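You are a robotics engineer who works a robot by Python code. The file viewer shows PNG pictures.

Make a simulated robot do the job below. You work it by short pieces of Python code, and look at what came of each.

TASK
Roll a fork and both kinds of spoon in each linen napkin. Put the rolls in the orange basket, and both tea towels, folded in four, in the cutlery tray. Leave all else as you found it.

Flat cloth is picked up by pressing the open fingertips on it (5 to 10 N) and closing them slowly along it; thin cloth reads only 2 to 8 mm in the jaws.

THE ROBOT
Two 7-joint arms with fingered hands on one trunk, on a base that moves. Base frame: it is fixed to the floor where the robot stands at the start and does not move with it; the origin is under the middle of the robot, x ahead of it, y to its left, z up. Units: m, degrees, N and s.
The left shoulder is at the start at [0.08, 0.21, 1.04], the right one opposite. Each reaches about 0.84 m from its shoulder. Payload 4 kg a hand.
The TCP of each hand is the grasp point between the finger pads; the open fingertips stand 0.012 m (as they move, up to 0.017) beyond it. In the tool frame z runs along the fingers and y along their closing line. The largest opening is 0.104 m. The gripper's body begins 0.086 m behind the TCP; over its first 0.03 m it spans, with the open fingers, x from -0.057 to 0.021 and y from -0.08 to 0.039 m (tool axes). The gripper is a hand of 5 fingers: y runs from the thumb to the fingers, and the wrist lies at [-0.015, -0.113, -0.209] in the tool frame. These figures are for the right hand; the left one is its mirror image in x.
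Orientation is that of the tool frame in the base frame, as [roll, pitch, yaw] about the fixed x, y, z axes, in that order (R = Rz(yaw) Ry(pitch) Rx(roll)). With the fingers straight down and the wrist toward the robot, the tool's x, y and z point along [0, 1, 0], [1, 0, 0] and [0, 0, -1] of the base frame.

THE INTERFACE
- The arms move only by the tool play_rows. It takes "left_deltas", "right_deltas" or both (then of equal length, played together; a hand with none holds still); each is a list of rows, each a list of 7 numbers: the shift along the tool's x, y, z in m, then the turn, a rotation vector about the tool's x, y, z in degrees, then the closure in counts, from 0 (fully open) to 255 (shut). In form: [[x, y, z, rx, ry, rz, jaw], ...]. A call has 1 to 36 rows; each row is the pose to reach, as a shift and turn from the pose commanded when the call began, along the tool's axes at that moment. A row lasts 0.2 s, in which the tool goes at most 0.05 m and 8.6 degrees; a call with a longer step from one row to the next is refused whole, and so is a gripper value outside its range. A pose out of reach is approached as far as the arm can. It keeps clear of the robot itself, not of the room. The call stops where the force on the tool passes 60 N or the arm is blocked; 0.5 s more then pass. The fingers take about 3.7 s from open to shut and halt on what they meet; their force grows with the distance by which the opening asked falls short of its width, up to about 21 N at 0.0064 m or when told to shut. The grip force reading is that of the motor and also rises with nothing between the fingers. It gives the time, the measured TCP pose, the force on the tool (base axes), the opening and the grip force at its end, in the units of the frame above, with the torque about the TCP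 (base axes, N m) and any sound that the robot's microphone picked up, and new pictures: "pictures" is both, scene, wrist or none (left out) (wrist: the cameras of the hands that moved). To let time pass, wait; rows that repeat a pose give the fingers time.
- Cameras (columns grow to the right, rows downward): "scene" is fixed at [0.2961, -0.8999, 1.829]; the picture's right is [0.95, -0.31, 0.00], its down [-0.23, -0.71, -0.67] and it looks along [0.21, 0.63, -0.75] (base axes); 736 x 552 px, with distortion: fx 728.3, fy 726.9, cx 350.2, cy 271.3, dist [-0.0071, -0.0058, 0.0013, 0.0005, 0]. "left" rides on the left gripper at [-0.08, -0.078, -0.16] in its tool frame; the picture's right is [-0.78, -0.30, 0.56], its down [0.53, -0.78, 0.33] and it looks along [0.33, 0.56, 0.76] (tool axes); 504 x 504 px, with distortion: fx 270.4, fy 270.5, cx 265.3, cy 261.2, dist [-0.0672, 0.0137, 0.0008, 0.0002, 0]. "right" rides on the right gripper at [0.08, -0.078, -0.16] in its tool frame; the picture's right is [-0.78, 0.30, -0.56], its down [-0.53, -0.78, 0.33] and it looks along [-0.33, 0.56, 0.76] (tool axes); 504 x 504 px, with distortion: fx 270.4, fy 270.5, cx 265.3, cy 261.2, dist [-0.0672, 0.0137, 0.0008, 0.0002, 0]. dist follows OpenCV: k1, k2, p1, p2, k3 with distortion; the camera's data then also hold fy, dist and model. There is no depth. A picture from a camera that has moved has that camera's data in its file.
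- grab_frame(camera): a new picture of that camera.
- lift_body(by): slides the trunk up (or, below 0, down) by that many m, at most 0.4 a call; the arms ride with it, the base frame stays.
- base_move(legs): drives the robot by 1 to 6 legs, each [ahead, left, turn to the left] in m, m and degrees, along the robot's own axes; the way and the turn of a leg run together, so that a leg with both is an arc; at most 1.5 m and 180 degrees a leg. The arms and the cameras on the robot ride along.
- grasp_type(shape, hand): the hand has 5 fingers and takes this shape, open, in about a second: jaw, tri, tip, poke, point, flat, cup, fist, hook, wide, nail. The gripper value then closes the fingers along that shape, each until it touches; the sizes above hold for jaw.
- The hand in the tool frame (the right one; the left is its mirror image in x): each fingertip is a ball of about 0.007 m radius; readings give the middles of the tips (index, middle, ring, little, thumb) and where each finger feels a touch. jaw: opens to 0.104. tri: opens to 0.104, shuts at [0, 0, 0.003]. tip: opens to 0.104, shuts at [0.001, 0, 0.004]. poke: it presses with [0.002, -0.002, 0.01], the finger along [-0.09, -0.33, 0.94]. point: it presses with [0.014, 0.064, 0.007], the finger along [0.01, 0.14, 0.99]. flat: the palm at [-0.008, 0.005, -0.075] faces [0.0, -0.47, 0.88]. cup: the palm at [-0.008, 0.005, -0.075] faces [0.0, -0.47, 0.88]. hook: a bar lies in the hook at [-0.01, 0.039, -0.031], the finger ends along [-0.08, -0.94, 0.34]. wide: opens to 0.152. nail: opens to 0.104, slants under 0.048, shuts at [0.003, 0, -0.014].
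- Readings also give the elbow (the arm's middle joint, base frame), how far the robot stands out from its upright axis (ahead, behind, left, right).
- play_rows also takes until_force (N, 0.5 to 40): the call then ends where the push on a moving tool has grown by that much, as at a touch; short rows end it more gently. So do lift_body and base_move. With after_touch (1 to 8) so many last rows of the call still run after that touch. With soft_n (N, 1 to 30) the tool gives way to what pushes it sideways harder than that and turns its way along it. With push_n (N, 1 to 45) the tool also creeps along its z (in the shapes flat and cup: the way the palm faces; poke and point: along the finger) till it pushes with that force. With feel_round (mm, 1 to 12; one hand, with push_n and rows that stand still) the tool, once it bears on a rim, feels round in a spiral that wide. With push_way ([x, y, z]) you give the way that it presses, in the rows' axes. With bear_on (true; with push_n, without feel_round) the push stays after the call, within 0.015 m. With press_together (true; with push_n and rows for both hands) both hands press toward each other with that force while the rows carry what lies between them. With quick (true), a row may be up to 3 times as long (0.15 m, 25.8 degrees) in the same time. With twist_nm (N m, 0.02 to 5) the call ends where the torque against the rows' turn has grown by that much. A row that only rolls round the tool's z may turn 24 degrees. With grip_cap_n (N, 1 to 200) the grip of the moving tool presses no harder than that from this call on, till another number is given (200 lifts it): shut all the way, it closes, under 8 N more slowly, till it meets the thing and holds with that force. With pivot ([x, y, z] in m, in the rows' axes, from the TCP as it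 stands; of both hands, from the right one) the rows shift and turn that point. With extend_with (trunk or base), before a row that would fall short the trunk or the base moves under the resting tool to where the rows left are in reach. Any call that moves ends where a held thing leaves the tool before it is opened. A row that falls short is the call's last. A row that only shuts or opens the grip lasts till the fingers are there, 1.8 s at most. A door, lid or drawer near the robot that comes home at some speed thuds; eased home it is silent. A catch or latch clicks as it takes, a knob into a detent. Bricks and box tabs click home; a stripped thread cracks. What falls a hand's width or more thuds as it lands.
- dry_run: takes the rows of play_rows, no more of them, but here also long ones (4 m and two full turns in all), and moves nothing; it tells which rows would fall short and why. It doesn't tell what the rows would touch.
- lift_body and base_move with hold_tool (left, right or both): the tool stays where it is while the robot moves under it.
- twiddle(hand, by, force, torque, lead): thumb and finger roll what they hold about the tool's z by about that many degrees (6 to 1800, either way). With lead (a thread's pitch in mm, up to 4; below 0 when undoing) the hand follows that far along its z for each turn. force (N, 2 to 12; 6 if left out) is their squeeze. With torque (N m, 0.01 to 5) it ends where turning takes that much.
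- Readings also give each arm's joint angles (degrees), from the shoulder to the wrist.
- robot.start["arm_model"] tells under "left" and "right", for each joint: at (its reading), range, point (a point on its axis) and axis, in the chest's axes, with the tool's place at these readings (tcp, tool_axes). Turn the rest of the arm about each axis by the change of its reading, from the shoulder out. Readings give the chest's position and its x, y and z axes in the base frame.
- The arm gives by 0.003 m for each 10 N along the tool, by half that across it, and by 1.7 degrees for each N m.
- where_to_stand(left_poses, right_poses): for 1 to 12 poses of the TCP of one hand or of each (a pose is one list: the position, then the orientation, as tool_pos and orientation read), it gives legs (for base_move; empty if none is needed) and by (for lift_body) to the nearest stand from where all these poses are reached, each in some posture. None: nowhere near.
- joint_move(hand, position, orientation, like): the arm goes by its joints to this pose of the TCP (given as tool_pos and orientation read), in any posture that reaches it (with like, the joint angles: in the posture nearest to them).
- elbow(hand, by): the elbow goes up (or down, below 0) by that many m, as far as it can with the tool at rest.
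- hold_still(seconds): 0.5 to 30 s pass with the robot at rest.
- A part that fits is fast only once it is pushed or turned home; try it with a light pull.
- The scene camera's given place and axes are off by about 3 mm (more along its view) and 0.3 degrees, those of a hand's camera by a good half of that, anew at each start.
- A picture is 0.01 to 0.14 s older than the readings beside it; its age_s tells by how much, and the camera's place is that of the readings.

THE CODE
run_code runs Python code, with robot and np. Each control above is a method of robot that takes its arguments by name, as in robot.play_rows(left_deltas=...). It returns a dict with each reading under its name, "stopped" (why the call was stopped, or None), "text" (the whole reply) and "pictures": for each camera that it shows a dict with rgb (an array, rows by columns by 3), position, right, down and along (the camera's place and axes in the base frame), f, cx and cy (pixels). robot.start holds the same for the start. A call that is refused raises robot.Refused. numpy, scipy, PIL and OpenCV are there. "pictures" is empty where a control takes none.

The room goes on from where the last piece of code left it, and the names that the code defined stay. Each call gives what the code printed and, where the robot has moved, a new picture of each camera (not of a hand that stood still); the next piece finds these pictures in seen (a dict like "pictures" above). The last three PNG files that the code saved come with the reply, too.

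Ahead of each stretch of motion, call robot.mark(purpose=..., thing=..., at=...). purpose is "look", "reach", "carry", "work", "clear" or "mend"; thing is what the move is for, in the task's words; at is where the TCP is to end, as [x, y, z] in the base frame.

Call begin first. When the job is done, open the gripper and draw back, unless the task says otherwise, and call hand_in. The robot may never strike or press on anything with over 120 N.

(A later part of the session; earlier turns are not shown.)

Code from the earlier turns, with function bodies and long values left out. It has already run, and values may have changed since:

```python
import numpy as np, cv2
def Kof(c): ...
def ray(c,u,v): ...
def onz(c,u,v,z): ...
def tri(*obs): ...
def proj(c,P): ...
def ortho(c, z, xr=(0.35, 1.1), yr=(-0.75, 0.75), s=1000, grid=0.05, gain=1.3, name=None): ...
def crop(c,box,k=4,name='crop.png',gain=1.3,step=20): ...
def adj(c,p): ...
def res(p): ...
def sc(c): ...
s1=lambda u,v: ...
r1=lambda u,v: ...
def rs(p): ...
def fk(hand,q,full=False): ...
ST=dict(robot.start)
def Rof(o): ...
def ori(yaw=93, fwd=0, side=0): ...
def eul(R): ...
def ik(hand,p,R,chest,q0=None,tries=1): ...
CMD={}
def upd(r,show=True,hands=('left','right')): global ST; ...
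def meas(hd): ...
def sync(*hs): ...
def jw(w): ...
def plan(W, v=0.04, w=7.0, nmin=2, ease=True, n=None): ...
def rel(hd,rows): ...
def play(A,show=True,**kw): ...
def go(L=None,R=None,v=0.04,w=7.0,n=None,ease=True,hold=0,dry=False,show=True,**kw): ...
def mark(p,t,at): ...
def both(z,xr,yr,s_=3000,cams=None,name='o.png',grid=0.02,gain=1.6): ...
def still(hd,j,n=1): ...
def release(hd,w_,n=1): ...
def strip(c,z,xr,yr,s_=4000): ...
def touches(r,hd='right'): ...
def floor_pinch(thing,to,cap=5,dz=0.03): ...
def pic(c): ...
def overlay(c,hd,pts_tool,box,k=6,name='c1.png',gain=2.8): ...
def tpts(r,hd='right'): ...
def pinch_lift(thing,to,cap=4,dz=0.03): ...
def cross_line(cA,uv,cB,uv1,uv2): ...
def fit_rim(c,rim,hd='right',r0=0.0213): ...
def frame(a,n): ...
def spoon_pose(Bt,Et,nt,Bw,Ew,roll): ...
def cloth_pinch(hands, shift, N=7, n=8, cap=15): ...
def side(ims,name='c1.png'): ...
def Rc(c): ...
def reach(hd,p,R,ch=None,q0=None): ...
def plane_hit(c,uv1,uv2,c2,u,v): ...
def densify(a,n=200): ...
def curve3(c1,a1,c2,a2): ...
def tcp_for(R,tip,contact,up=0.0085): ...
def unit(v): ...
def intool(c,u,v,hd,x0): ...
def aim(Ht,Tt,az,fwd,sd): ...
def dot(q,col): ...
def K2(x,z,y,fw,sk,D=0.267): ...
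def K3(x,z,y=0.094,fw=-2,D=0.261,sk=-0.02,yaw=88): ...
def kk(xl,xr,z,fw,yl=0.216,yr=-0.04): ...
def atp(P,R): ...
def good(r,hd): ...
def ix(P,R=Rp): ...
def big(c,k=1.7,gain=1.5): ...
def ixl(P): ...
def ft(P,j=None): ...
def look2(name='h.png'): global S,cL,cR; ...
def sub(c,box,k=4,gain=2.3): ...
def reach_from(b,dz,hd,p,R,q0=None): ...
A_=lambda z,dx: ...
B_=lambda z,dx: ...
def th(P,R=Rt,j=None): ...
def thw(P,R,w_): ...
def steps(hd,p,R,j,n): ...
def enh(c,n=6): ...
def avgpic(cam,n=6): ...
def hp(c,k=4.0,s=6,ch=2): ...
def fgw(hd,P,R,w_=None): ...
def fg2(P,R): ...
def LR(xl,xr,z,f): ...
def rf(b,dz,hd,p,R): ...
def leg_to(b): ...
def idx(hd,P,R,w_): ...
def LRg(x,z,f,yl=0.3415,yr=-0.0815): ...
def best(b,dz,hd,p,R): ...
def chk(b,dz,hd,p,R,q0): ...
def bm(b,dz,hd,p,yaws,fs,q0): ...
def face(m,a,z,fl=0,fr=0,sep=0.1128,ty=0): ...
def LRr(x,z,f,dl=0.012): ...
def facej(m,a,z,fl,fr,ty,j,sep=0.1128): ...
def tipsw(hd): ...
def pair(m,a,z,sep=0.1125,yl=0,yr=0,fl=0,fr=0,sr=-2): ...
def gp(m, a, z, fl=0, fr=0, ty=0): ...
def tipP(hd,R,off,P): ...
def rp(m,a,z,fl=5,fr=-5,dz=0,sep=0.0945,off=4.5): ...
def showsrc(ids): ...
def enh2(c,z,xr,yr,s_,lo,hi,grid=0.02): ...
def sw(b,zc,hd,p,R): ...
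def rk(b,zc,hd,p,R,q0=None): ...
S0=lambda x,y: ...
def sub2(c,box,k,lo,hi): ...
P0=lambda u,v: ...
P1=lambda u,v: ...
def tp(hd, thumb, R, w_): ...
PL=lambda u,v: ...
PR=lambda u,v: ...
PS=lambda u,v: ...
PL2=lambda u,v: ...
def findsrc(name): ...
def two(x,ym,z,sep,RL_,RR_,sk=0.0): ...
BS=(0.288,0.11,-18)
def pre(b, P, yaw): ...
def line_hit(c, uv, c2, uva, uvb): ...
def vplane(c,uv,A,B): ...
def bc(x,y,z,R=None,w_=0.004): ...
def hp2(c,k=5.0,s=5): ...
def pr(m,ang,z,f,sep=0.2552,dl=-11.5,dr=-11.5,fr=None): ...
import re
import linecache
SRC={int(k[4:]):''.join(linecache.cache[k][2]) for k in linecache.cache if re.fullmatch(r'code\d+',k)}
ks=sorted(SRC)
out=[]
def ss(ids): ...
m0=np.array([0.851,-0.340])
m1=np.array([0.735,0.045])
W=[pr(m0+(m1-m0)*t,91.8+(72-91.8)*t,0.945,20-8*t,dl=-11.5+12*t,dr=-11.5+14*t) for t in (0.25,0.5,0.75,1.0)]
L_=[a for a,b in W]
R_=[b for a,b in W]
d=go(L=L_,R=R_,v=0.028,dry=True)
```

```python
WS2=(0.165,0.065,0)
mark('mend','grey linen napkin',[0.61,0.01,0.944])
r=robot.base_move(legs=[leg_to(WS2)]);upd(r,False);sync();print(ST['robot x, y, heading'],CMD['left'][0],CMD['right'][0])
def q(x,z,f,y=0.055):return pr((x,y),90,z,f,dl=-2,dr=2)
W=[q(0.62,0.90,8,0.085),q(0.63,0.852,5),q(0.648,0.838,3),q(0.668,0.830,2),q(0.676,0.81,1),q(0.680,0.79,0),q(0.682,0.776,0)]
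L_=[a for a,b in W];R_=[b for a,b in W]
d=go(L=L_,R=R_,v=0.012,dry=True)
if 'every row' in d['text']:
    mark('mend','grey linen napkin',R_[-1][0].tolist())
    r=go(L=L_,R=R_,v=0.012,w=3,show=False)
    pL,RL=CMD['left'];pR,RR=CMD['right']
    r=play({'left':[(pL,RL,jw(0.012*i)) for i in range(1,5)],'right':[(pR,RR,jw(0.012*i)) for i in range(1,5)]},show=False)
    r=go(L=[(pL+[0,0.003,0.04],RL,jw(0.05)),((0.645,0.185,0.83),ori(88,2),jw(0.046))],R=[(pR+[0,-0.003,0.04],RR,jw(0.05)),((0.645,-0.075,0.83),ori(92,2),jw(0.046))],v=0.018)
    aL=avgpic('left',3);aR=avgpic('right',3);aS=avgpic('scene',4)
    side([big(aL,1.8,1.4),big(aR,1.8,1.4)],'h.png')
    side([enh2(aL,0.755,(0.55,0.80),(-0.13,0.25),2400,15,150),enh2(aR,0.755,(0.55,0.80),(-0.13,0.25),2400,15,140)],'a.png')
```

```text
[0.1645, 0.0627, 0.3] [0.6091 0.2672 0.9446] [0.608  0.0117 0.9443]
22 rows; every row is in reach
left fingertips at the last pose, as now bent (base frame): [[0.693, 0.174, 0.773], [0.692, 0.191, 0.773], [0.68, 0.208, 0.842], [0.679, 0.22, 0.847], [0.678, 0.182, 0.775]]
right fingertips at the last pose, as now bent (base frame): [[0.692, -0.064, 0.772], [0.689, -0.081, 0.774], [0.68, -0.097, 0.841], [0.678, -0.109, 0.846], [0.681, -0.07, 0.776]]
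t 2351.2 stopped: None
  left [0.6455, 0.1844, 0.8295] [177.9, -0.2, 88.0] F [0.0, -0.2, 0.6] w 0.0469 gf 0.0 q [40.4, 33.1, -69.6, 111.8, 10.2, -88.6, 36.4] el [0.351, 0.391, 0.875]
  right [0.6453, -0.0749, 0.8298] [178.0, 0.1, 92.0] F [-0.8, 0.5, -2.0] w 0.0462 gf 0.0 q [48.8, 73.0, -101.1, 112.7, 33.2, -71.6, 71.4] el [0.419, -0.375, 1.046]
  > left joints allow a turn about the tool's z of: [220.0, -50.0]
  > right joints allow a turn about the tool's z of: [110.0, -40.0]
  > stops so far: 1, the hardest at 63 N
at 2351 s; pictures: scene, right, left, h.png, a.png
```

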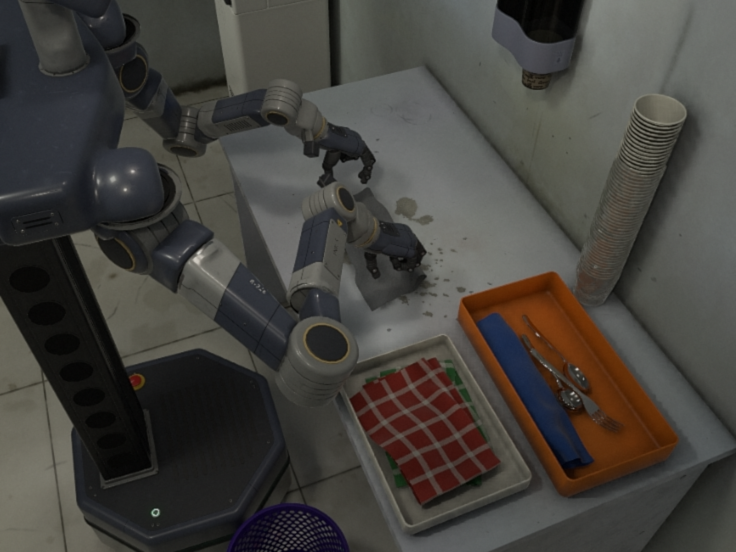

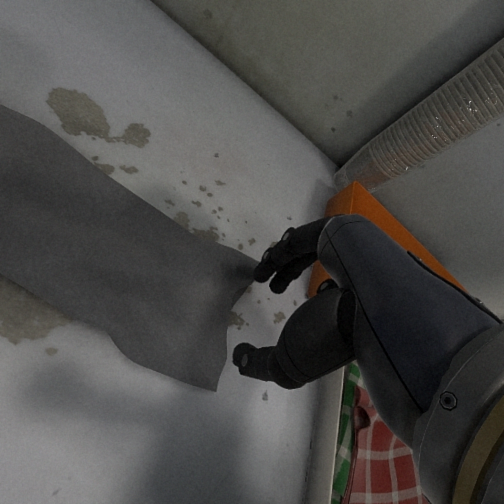

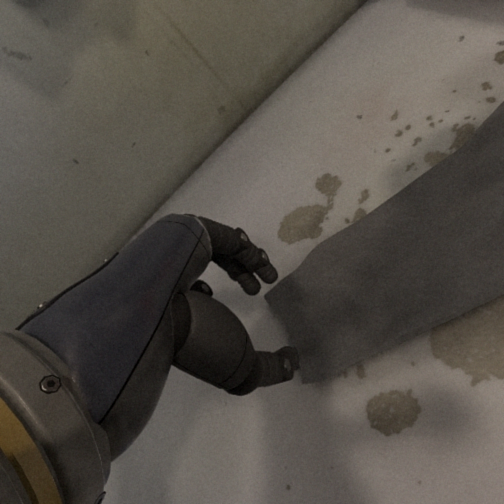

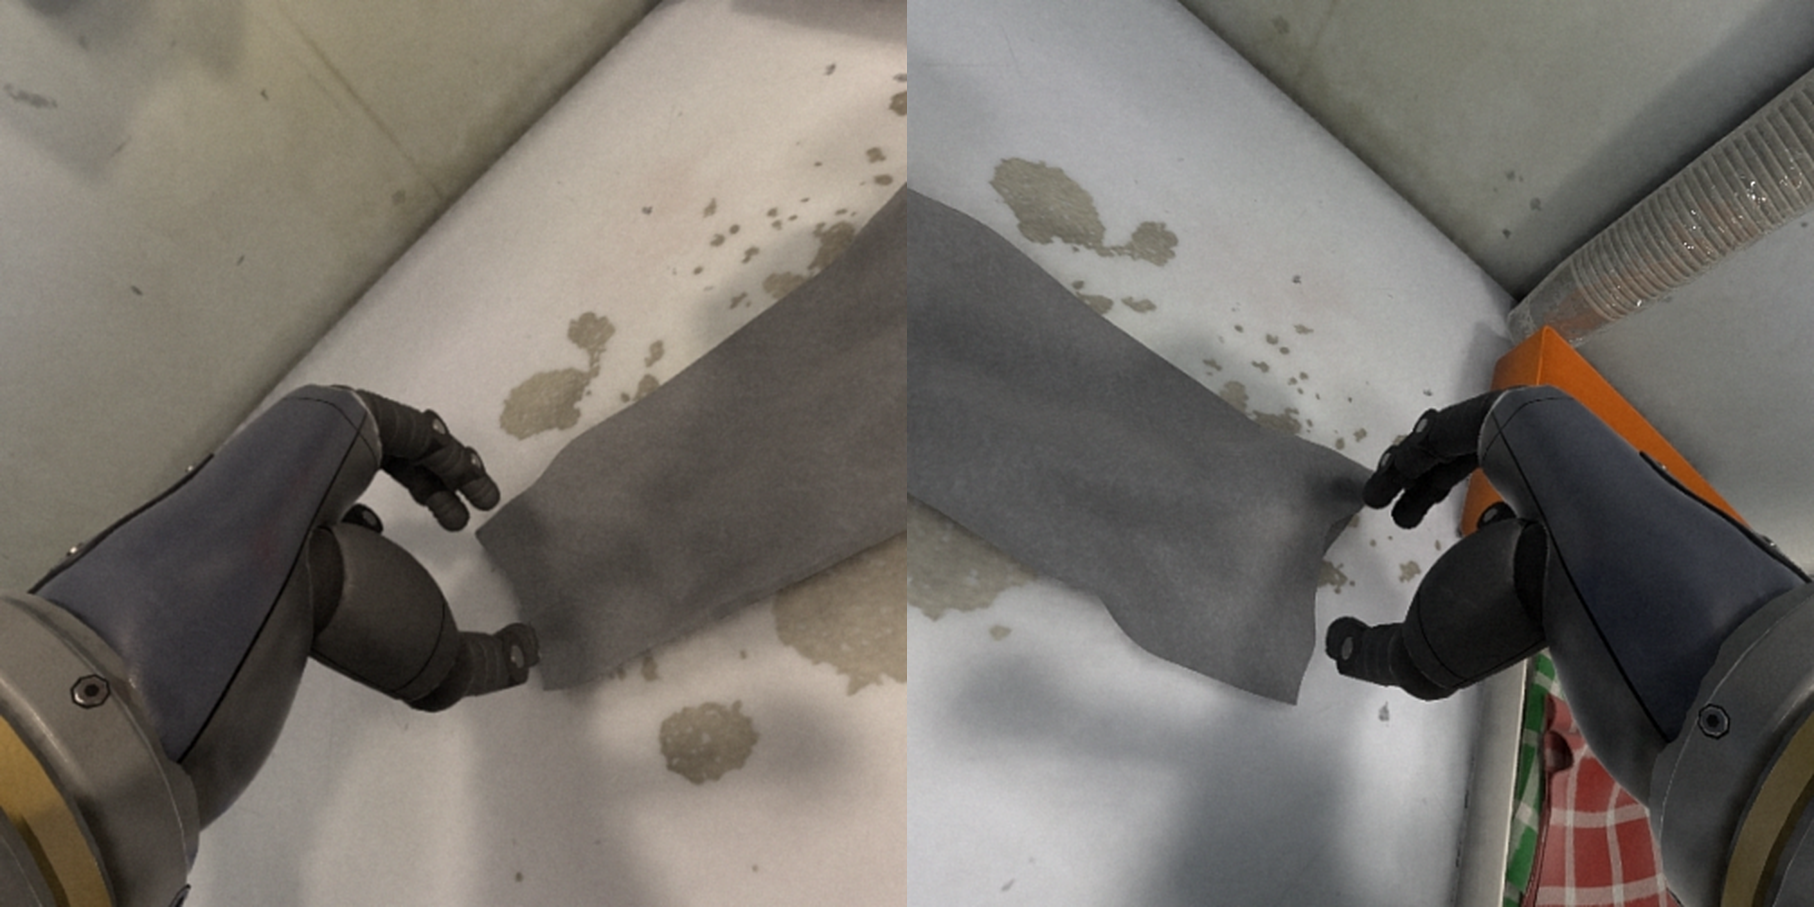

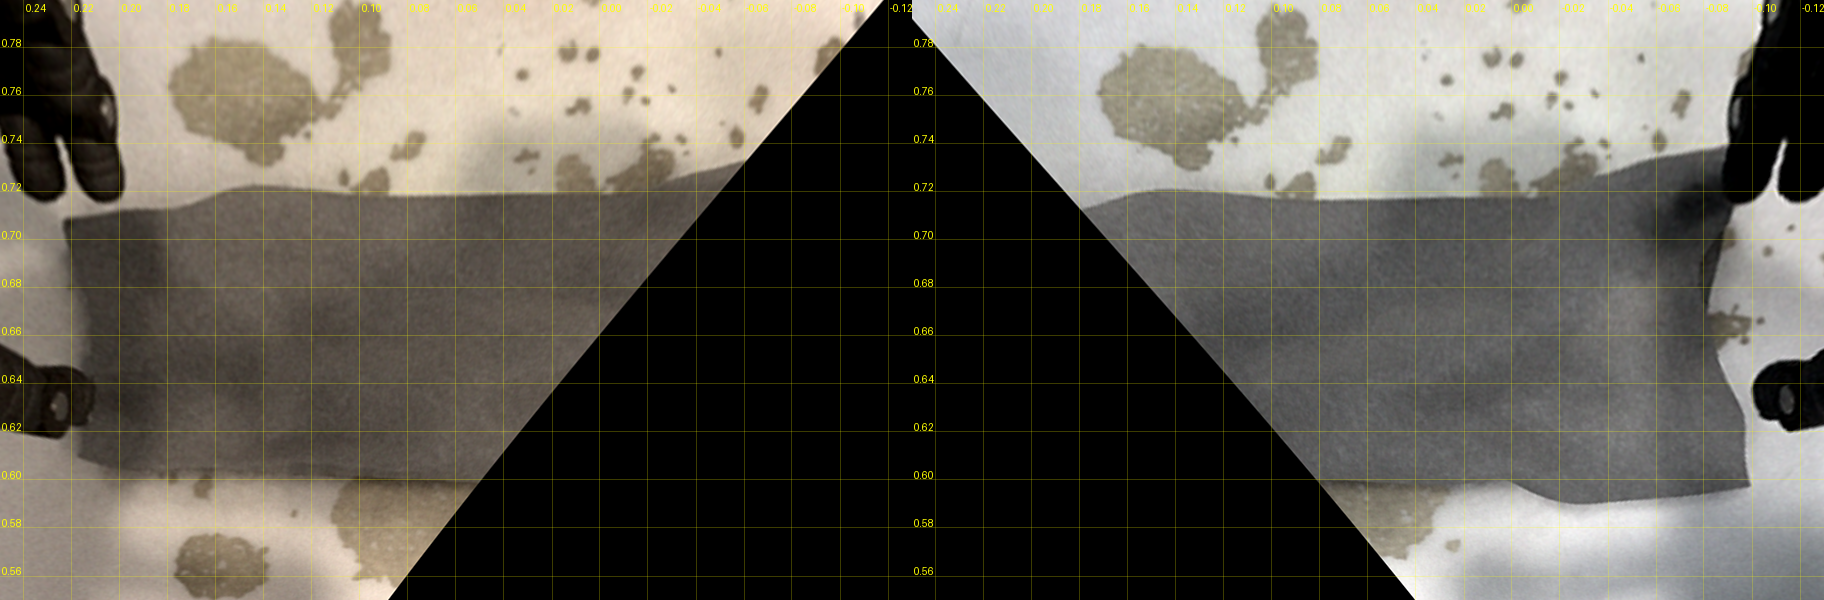

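```python
aS=avgpic('scene',14);aL=avgpic('left',8);aR=avgpic('right',8)
side([sub2(aS,(345,245,440,320),11,25,130),sub2(aR,(80,240,280,410),4,35,110)],'h.png')
side([sub2(aL,(250,230,504,400),4,40,115),sub2(hp2(aL,4,4),(250,230,504,400),3,0,255)],'a.png')
```

```text
at 2351 s; pictures: h.png, a.png
```

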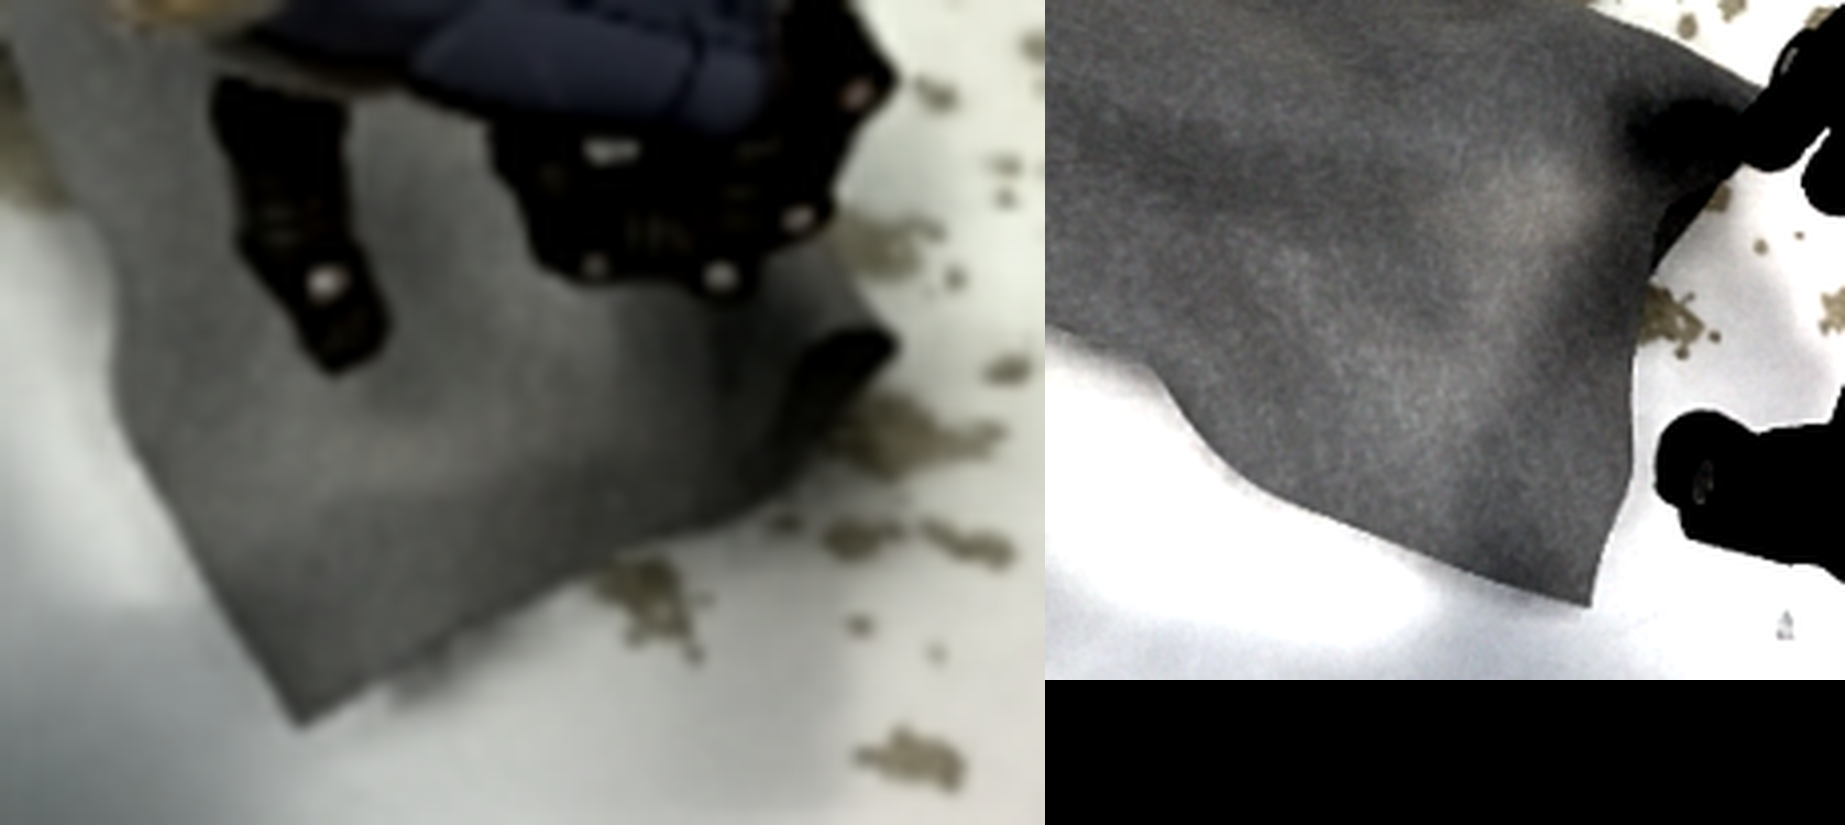

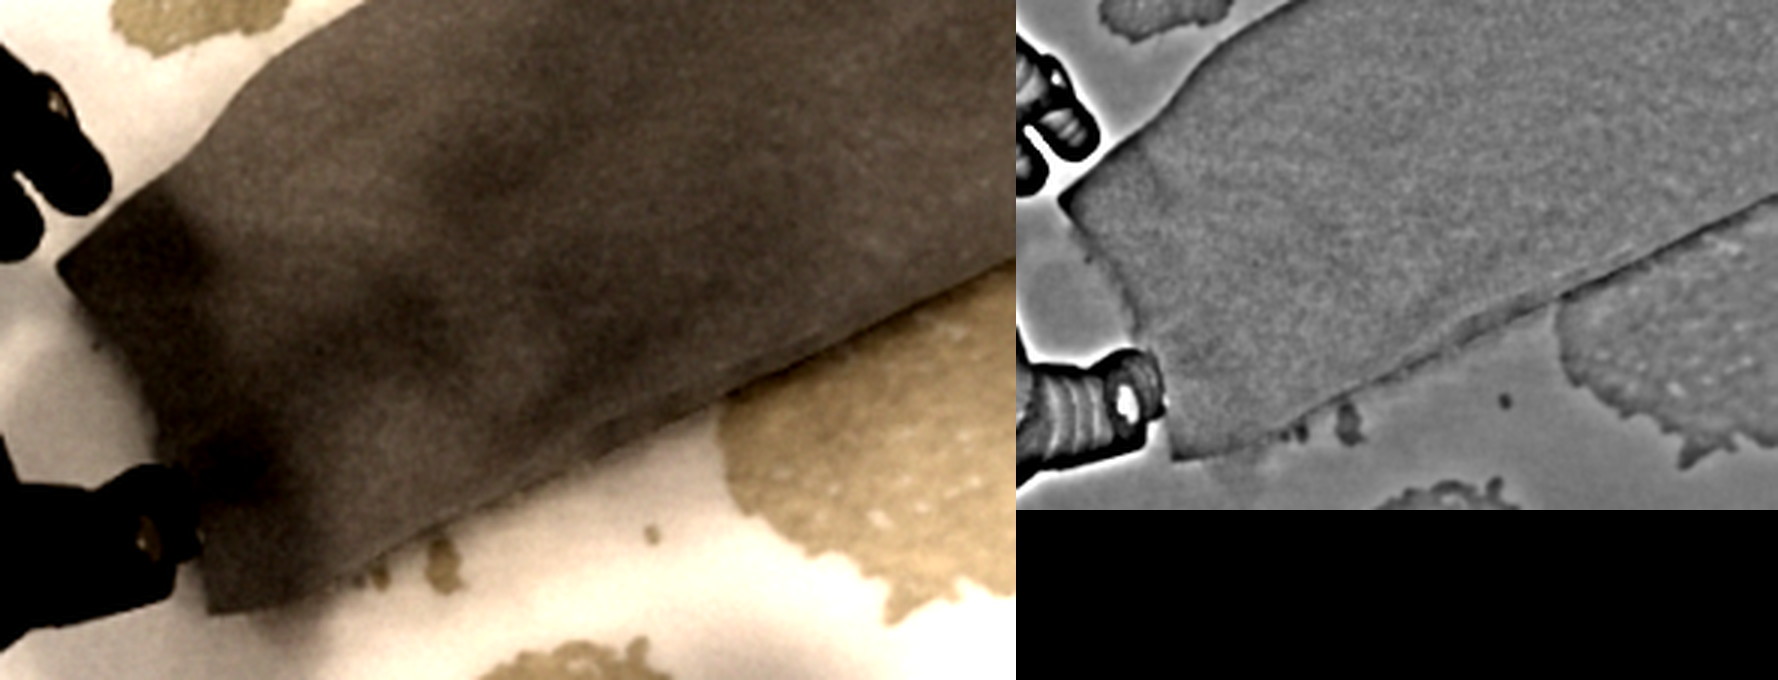

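```python
RL=ori(85,2);RR=ori(103,2)
pTL=thw((0.6135,0.2055,0.7645),RL,0.044);pTR=thw((0.603,-0.0865,0.7645),RR,0.044)
mark('mend','grey linen napkin',pTR[0].tolist())
r=go(L=[(pTL[0]+[0,0,0.025],RL,jw(0.044)),pTL],R=[(pTR[0]+[0,0,0.025],RR,jw(0.044)),pTR],v=0.014,show=False)
r=cloth_pinch(['left','right'],{'left':RL.apply([0,0.022,0])*[1,1,0],'right':RR.apply([0,0.022,0])*[1,1,0]},N=10,n=11,cap=16)
print(good(r,'left'),good(r,'right'))
sync();pL,_=CMD['left'];pR,_=CMD['right']
r=go(L=[(pL+[0.005,-0.002,0.03],RL,255),(pL+[0.03,-0.005,0.09],RL,255)],R=[(pR+[0.005,0.001,0.03],RR,255),(pR+[0.035,0.002,0.09],ori(100,2),255)],v=0.012);sync()
print(good(r,'left'),good(r,'right'))
aL=avgpic('left',3);aR=avgpic('right',3);aS=avgpic('scene',4)
side([big(aL,1.8,1.4),big(aR,1.8,1.4)],'h.png')
side([sub2(aS,(320,150,480,330),5,15,160)],'a.png')
```

```text
t 2354.2 stopped: None
  left [0.6421, 0.2022, 0.7632] [178.3, -0.2, 85.0] F [-1.7, -0.6, 10.2] w 0.0453 gf 0.1 q [55.1, 22.3, -78.7, 106.4, 6.7, -74.3, 25.1] el [0.29, 0.376, 0.852]
  right [0.6319, -0.08, 0.7625] [178.5, 0.1, 103.0] F [-2.1, -0.1, 10.6] w 0.0447 gf 0.1 q [54.8, 68.2, -112.4, 108.0, 27.1, -54.6, 62.7] el [0.391, -0.386, 1.027]
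  > left_mean force: [-0.96, -0.17, 5.82]
  > right_mean force: [-1.94, -0.17, 6.93]
  > right_touch: [-, -, -, -, [0.0033, -0.0341, 0.0123]]
  > left joints allow a turn about the tool's z of: [210.0, -70.0]
  > right joints allow a turn about the tool's z of: [130.0, -40.0]
  > stops so far: 1, the hardest at 63 N
t 2357.5 stopped: None
  left [0.6647, 0.201, 0.7616] [177.6, -0.1, 85.0] F [-3.4, 1.0, 10.7] w 0.0057 gf 15.9 q [49.4, 26.2, -74.8, 101.9, 8.7, -72.1, 27.2] el [0.312, 0.384, 0.859]
  right [0.6528, -0.0745, 0.7607] [177.7, -0.3, 103.0] F [-2.6, -0.3, 10.9] w 0.0095 gf 16.6 q [52.2, 67.7, -110.5, 103.8, 28.1, -52.8, 61.5] el [0.401, -0.379, 1.023]
  > left_mean force: [-3.95, 0.57, 11.16]
  > right_mean force: [-3.49, -0.24, 10.41]
  > right_touch: [-, -, -, -, [0.0041, -0.0093, 0.0102]]
  > left joints allow a turn about the tool's z of: [200.0, -80.0]
  > right joints allow a turn about the tool's z of: [130.0, -30.0]
  > stops so far: 1, the hardest at 63 N
left [[-0.0087, 0.0063, 0.0013], [0.0092, 0.0024, -0.0002], [0.0256, -0.0034, -0.0652], [0.0373, -0.0052, -0.0705], [-0.0018, -0.0053, 0.001]]
right [[0.0077, 0.0068, 0.002], [-0.0091, 0.0094, 0.0022], [-0.0249, -0.0042, -0.065], [-0.0364, -0.0052, -0.0708], [0.0009, -0.007, 0.0014]]
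(0.0135, 0.0135) (0.0154, 0.0154)
t 2360.2 stopped: None
  left [0.6957, 0.1958, 0.8463] [178.4, 0.2, 85.0] F [-1.3, -0.9, 0.0] w 0.0048 gf 16.3 q [36.3, 42.2, -62.7, 102.3, 20.5, -84.8, 32.1] el [0.389, 0.404, 0.903]
  right [0.6891, -0.0724, 0.8452] [178.5, 0.1, 100.1] F [-1.4, 0.5, -1.0] w 0.0033 gf 16.6 q [46.6, 78.1, -97.8, 103.7, 44.4, -61.7, 58.0] el [0.432, -0.373, 1.072]
  > left joints allow a turn about the tool's z of: [190.0, -50.0]
  > right joints allow a turn about the tool's z of: [140.0, -190.0]
  > stops so far: 1, the hardest at 63 N
(0.0114, 0.0153) (0.0162, 0.0162)
at 2360 s; pictures: scene, right, left, h.png, a.png
```

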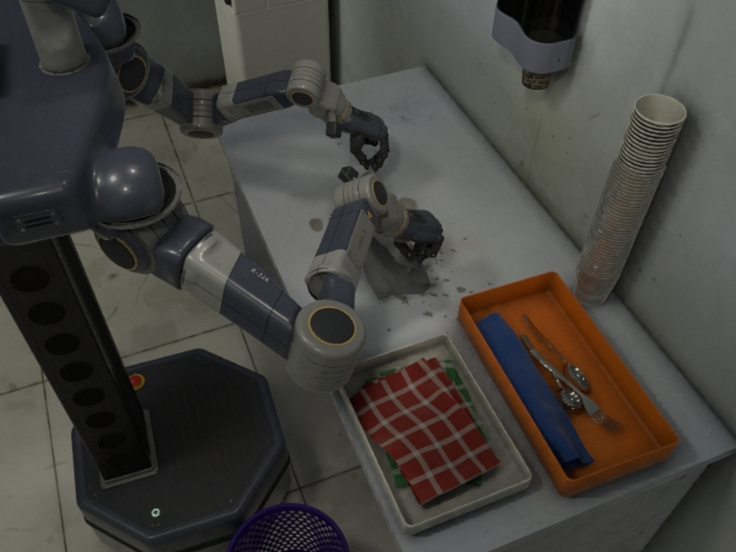

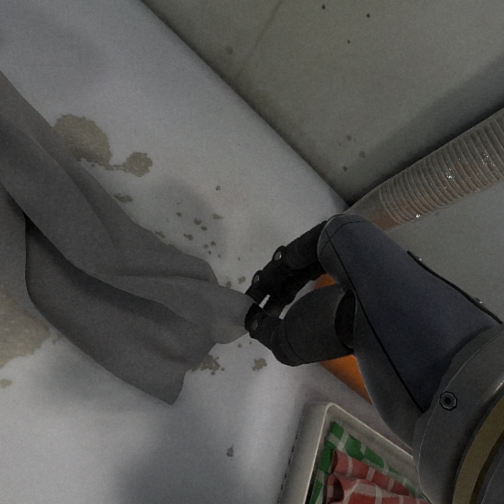

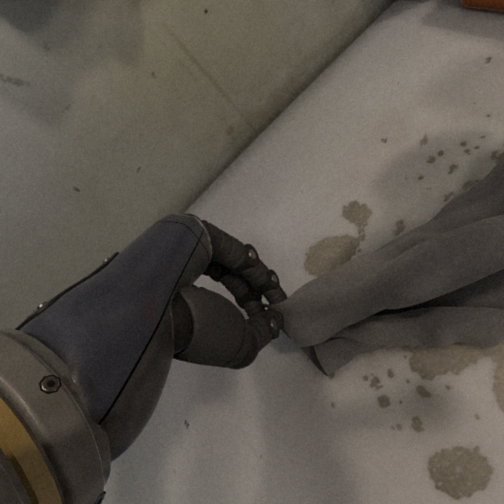

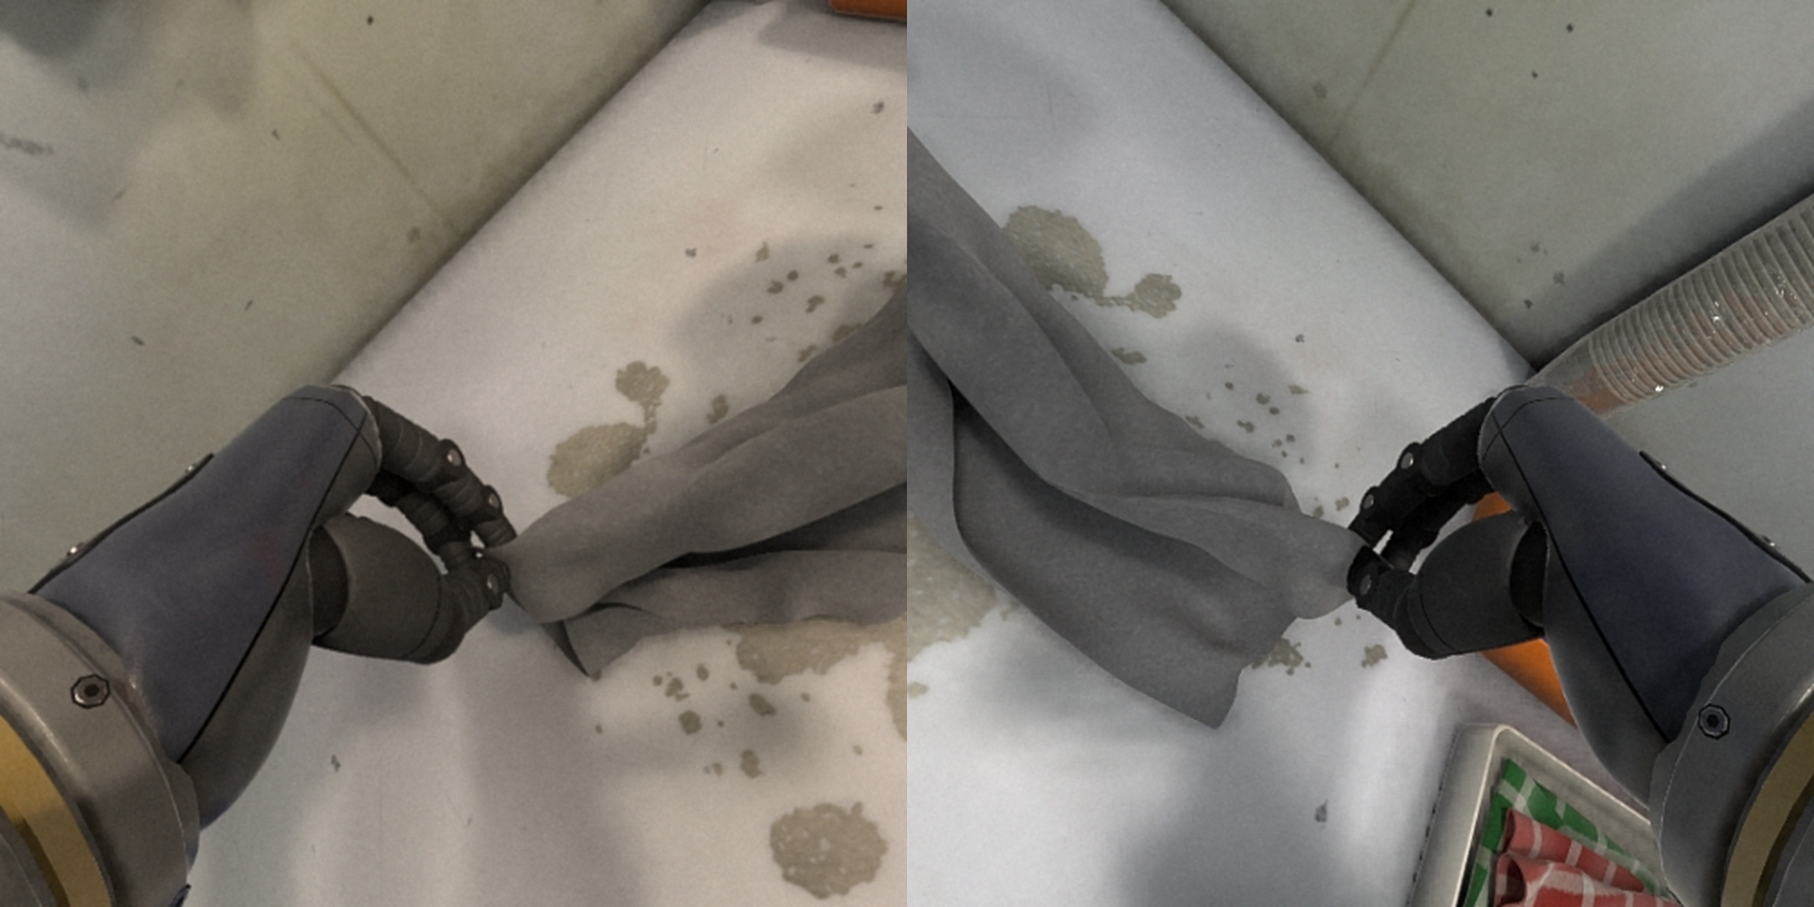

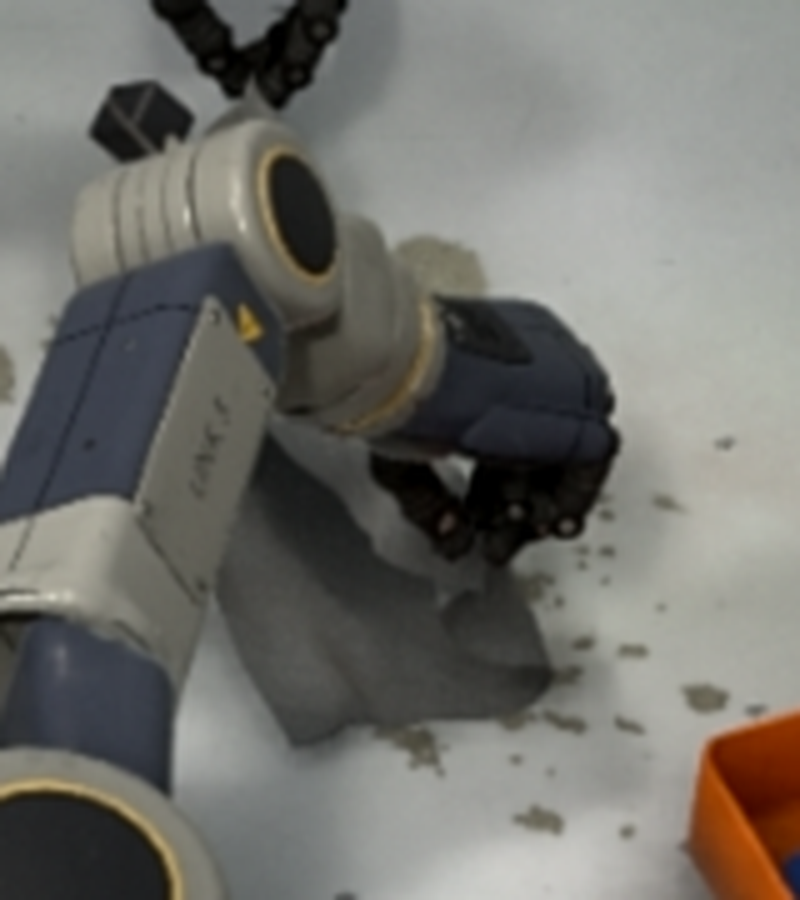

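```python
def lr(x,z,f,s=0.280,y=0.055,yl=86,yr=95):return ((x,y+s/2,z),ori(yl,f),255),((x,y-s/2,z),ori(yr,f),255)
W=[lr(0.705,0.91,10,0.271,0.06,yr=98),lr(0.735,0.99,22,0.275,0.058,yr=97),lr(0.785,1.05,32,0.279),lr(0.845,1.062,36,0.281)]
L_=[a for a,b in W];R_=[b for a,b in W]
d=go(L=L_,R=R_,v=0.018,dry=True)
if 'every row' in d['text']:
    mark('mend','grey linen napkin',list(R_[-1][0]))
    r=go(L=L_,R=R_,v=0.018,w=4,hold=3)
    print(good(r,'left'),good(r,'right'))
    aL=avgpic('left',2);aR=avgpic('right',2);aS=avgpic('scene',3)
    side([big(aL,1.8,1.4),big(aR,1.8,1.4)],'h.png')
    side([sub2(aS,(380,60,600,330),4,15,170)],'a.png')
```

```text
19 rows; every row is in reach
left fingertips at the last pose, as now bent (base frame): [[0.853, 0.186, 1.065], [0.848, 0.205, 1.064], [0.805, 0.223, 1.113], [0.802, 0.236, 1.116], [0.842, 0.196, 1.059]]
right fingertips at the last pose, as now bent (base frame): [[0.852, -0.075, 1.064], [0.851, -0.093, 1.064], [0.804, -0.113, 1.113], [0.801, -0.125, 1.117], [0.84, -0.084, 1.058]]
t 2365.7 stopped: None
  left [0.8448, 0.1952, 1.0623] [143.9, 0.0, 86.0] F [-1.9, -0.4, 0.0] w 0.0035 gf 16.1 q [26.1, 62.3, -49.7, 91.8, 13.6, -64.9, 35.2] el [0.47, 0.402, 0.981]
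  right [0.8433, -0.085, 1.0628] [143.8, 0.3, 94.9] F [-2.2, 1.2, -2.0] w 0.0024 gf 15.8 q [41.6, 87.8, -80.7, 92.7, 27.7, -52.5, 63.3] el [0.455, -0.359, 1.117]
  > left_mean force: [-1.95, -0.37, -0.06]
  > right_mean force: [-2.38, 1.48, -1.82]
  > left joints allow a turn about the tool's z of: [170.0, -160.0]
  > right joints allow a turn about the tool's z of: [160.0, -20.0]
  > stops so far: 1, the hardest at 63 N
(0.0097, 0.0145) (0.0146, 0.0169)
at 2366 s; pictures: scene, right, left, h.png, a.png
```

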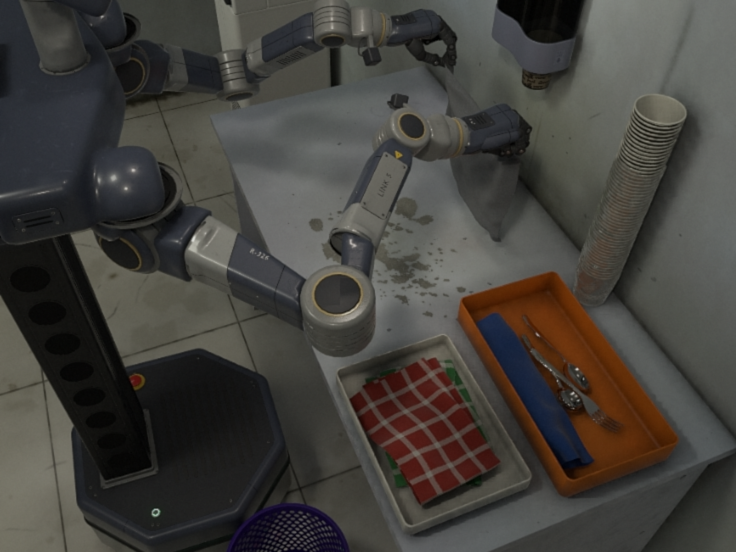

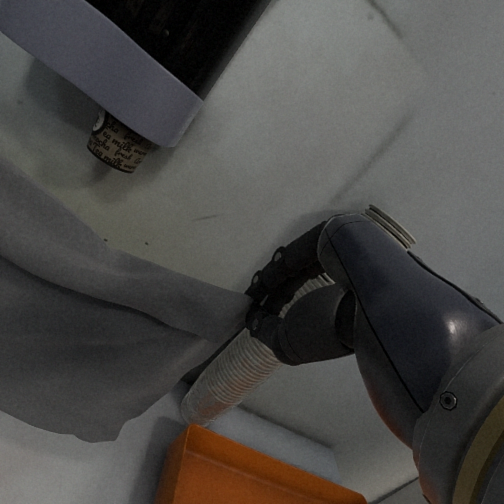

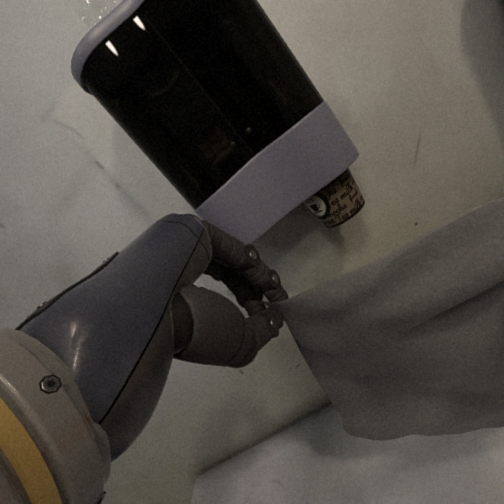

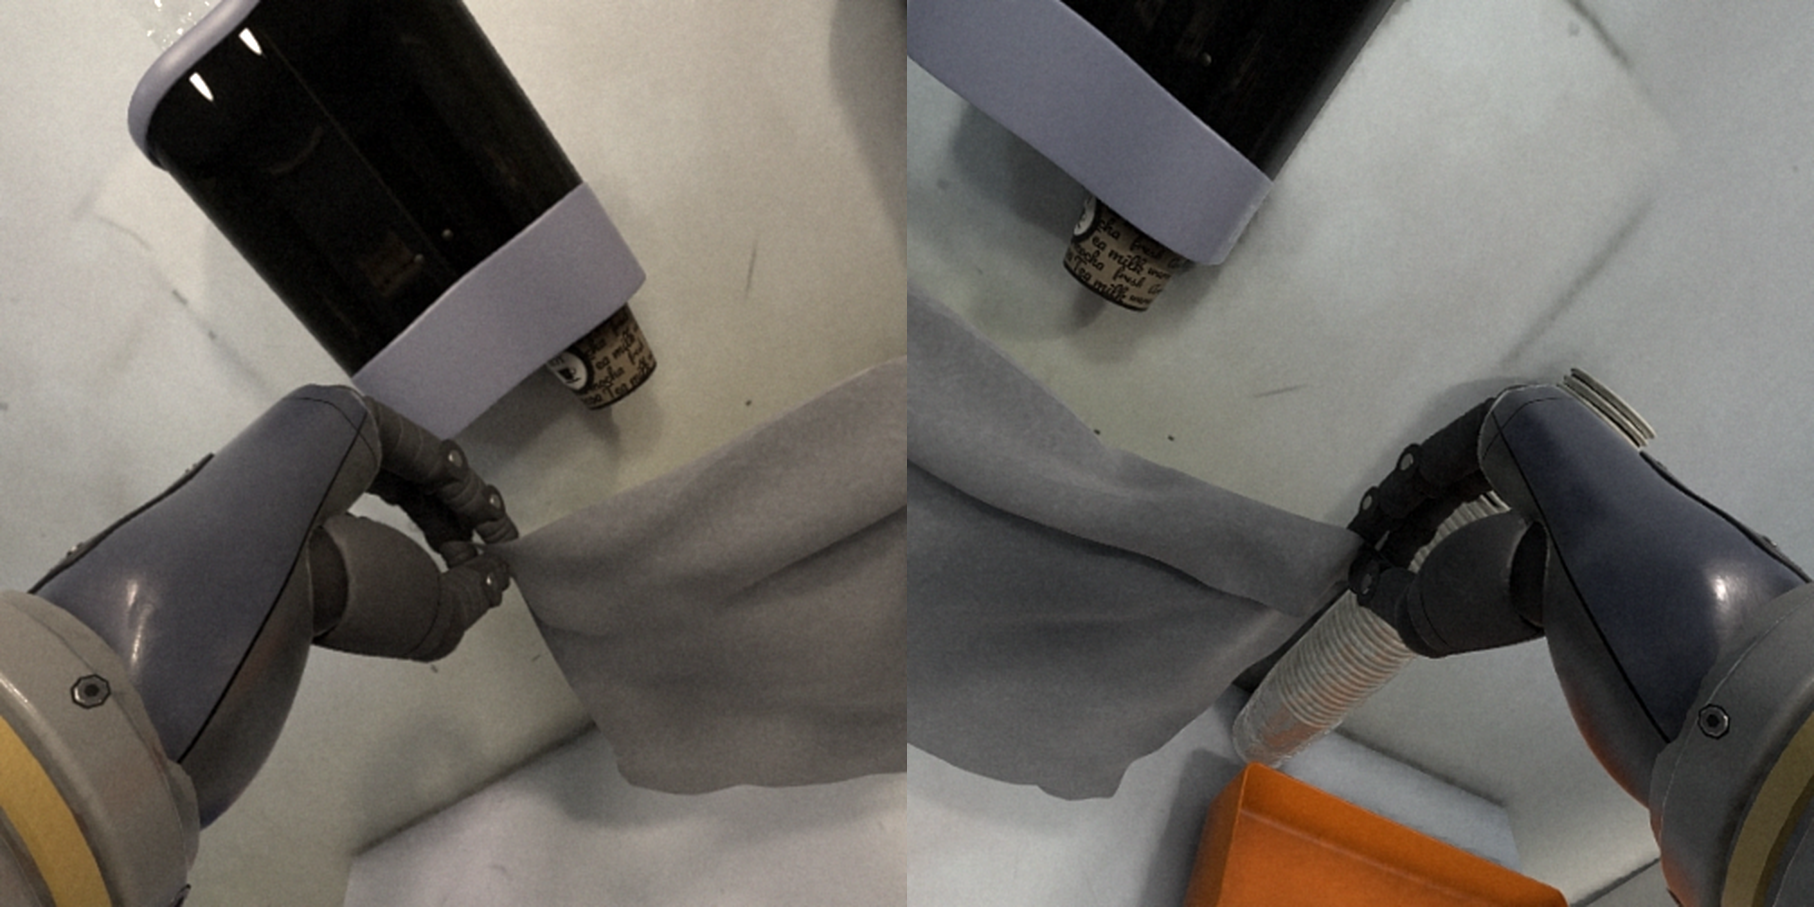

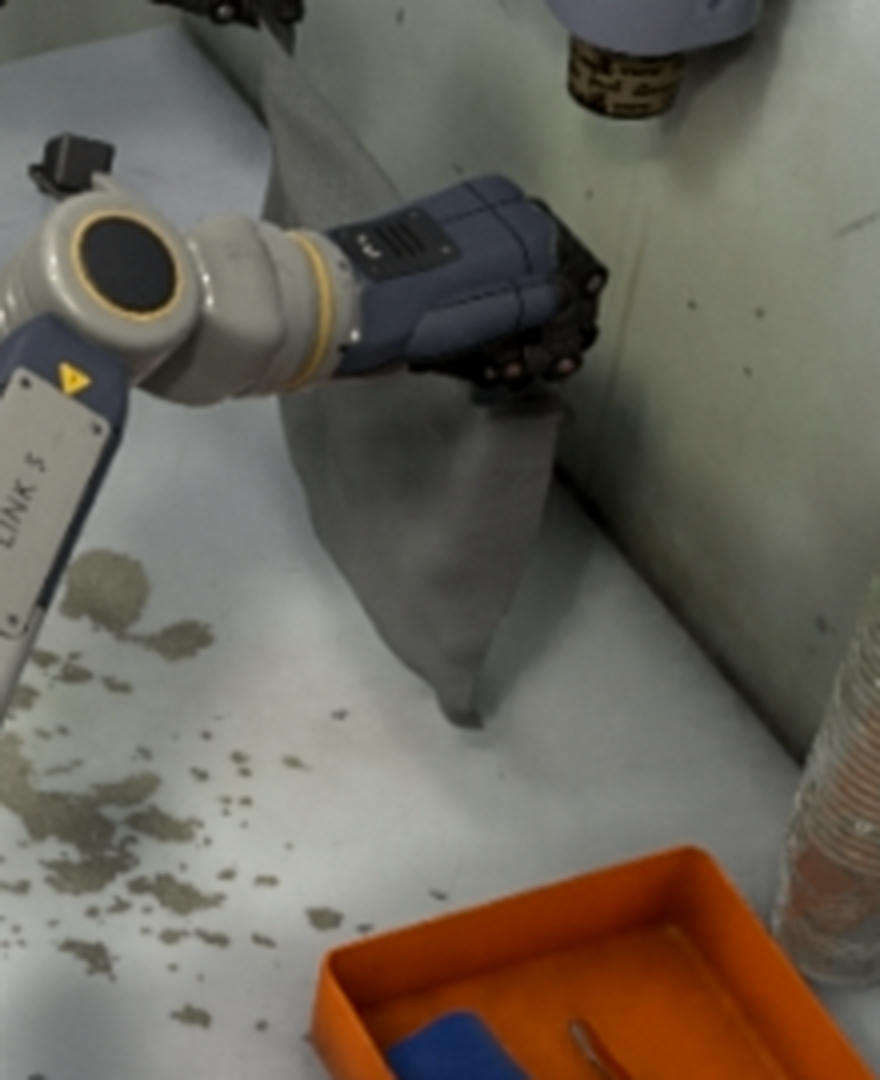

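```python
W=[lr(0.835,1.043,35,0.282),lr(0.77,0.975,27,0.282),lr(0.70,0.905,17,0.282),lr(0.635,0.838,8,0.282,yr=94),lr(0.592,0.790,3,0.282,yr=94),lr(0.572,0.770,2,0.282,yr=94)]
L_=[a for a,b in W];R_=[b for a,b in W]
d=go(L=L_,R=R_,v=0.02,dry=True)
if 'every row' in d['text']:
    mark('mend','grey linen napkin',list(R_[-1][0]))
    r=go(L=L_,R=R_,v=0.02,w=4,hold=1)
    pL,RL=CMD['left'];pR,RR=CMD['right']
    mark('clear','grey linen napkin',[0.62,-0.075,0.86])
    r=play({'left':[(pL+[-0.002*i,0.001*i,0],RL,jw(0.009*i)) for i in range(1,4)],'right':[(pR+[-0.002*i,-0.001*i,0],RR,jw(0.009*i)) for i in range(1,4)]},show=False)
    r=go(L=[(pL+[-0.006,0.004,0.035],RL,jw(0.035)),((0.63,0.19,0.87),ori(86,4),jw(0.035))],R=[(pR+[-0.006,-0.004,0.035],RR,jw(0.035)),((0.63,-0.085,0.87),ori(94,4),jw(0.03))],v=0.02)
    aL=avgpic('left',3);aR=avgpic('right',3);aS=avgpic('scene',4)
    side([big(aL,1.8,1.4),big(aR,1.8,1.4)],'h.png')
    side([enh2(aL,0.753,(0.52,0.90),(-0.14,0.25),2300,15,160),enh2(aR,0.753,(0.52,0.90),(-0.14,0.25),2300,15,150)],'a.png')
```

```text
23 rows; every row is in reach
left fingertips at the last pose, as now bent (base frame): [[0.58, 0.186, 0.767], [0.576, 0.206, 0.769], [0.568, 0.222, 0.835], [0.567, 0.234, 0.84], [0.569, 0.197, 0.769]]
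right fingertips at the last pose, as now bent (base frame): [[0.58, -0.076, 0.766], [0.579, -0.093, 0.767], [0.567, -0.111, 0.835], [0.567, -0.123, 0.841], [0.566, -0.085, 0.768]]
t 2373.8 stopped: None
  left [0.5719, 0.1964, 0.7704] [178.1, -0.3, 86.1] F [-1.3, -1.0, 1.1] w 0.0033 gf 16.0 q [87.3, 18.3, -113.5, 120.1, -1.1, -77.5, 28.5] el [0.23, 0.376, 0.848]
  right [0.5724, -0.0862, 0.7702] [178.0, 0.4, 93.9] F [-0.6, 0.2, -0.4] w 0.0024 gf 15.8 q [60.7, 64.1, -118.7, 120.8, 14.6, -68.6, 76.0] el [0.363, -0.393, 1.008]
  > left joints allow a turn about the tool's z of: [240.0, -110.0]
  > right joints allow a turn about the tool's z of: [50.0, -50.0]
  > stops so far: 1, the hardest at 63 N
t 2377.5 stopped: None
  left [0.6301, 0.19, 0.8702] [176.1, -0.1, 86.0] F [-1.2, 0.5, -0.7] w 0.0334 gf 0.1 q [39.1, 33.6, -64.0, 118.6, 12.3, -94.7, 32.5] el [0.355, 0.388, 0.876]
  right [0.63, -0.0843, 0.8697] [176.0, 0.3, 94.0] F [-3.4, 0.7, -1.7] w 0.0319 gf 0.2 q [53.1, 76.0, -96.9, 119.7, 36.6, -73.9, 68.5] el [0.404, -0.391, 1.061]
  > left joints allow a turn about the tool's z of: [220.0, -40.0]
  > right joints allow a turn about the tool's z of: [110.0, -220.0]
  > stops so far: 1, the hardest at 63 N
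at 2378 s; pictures: scene, right, left, h.png, a.png
```

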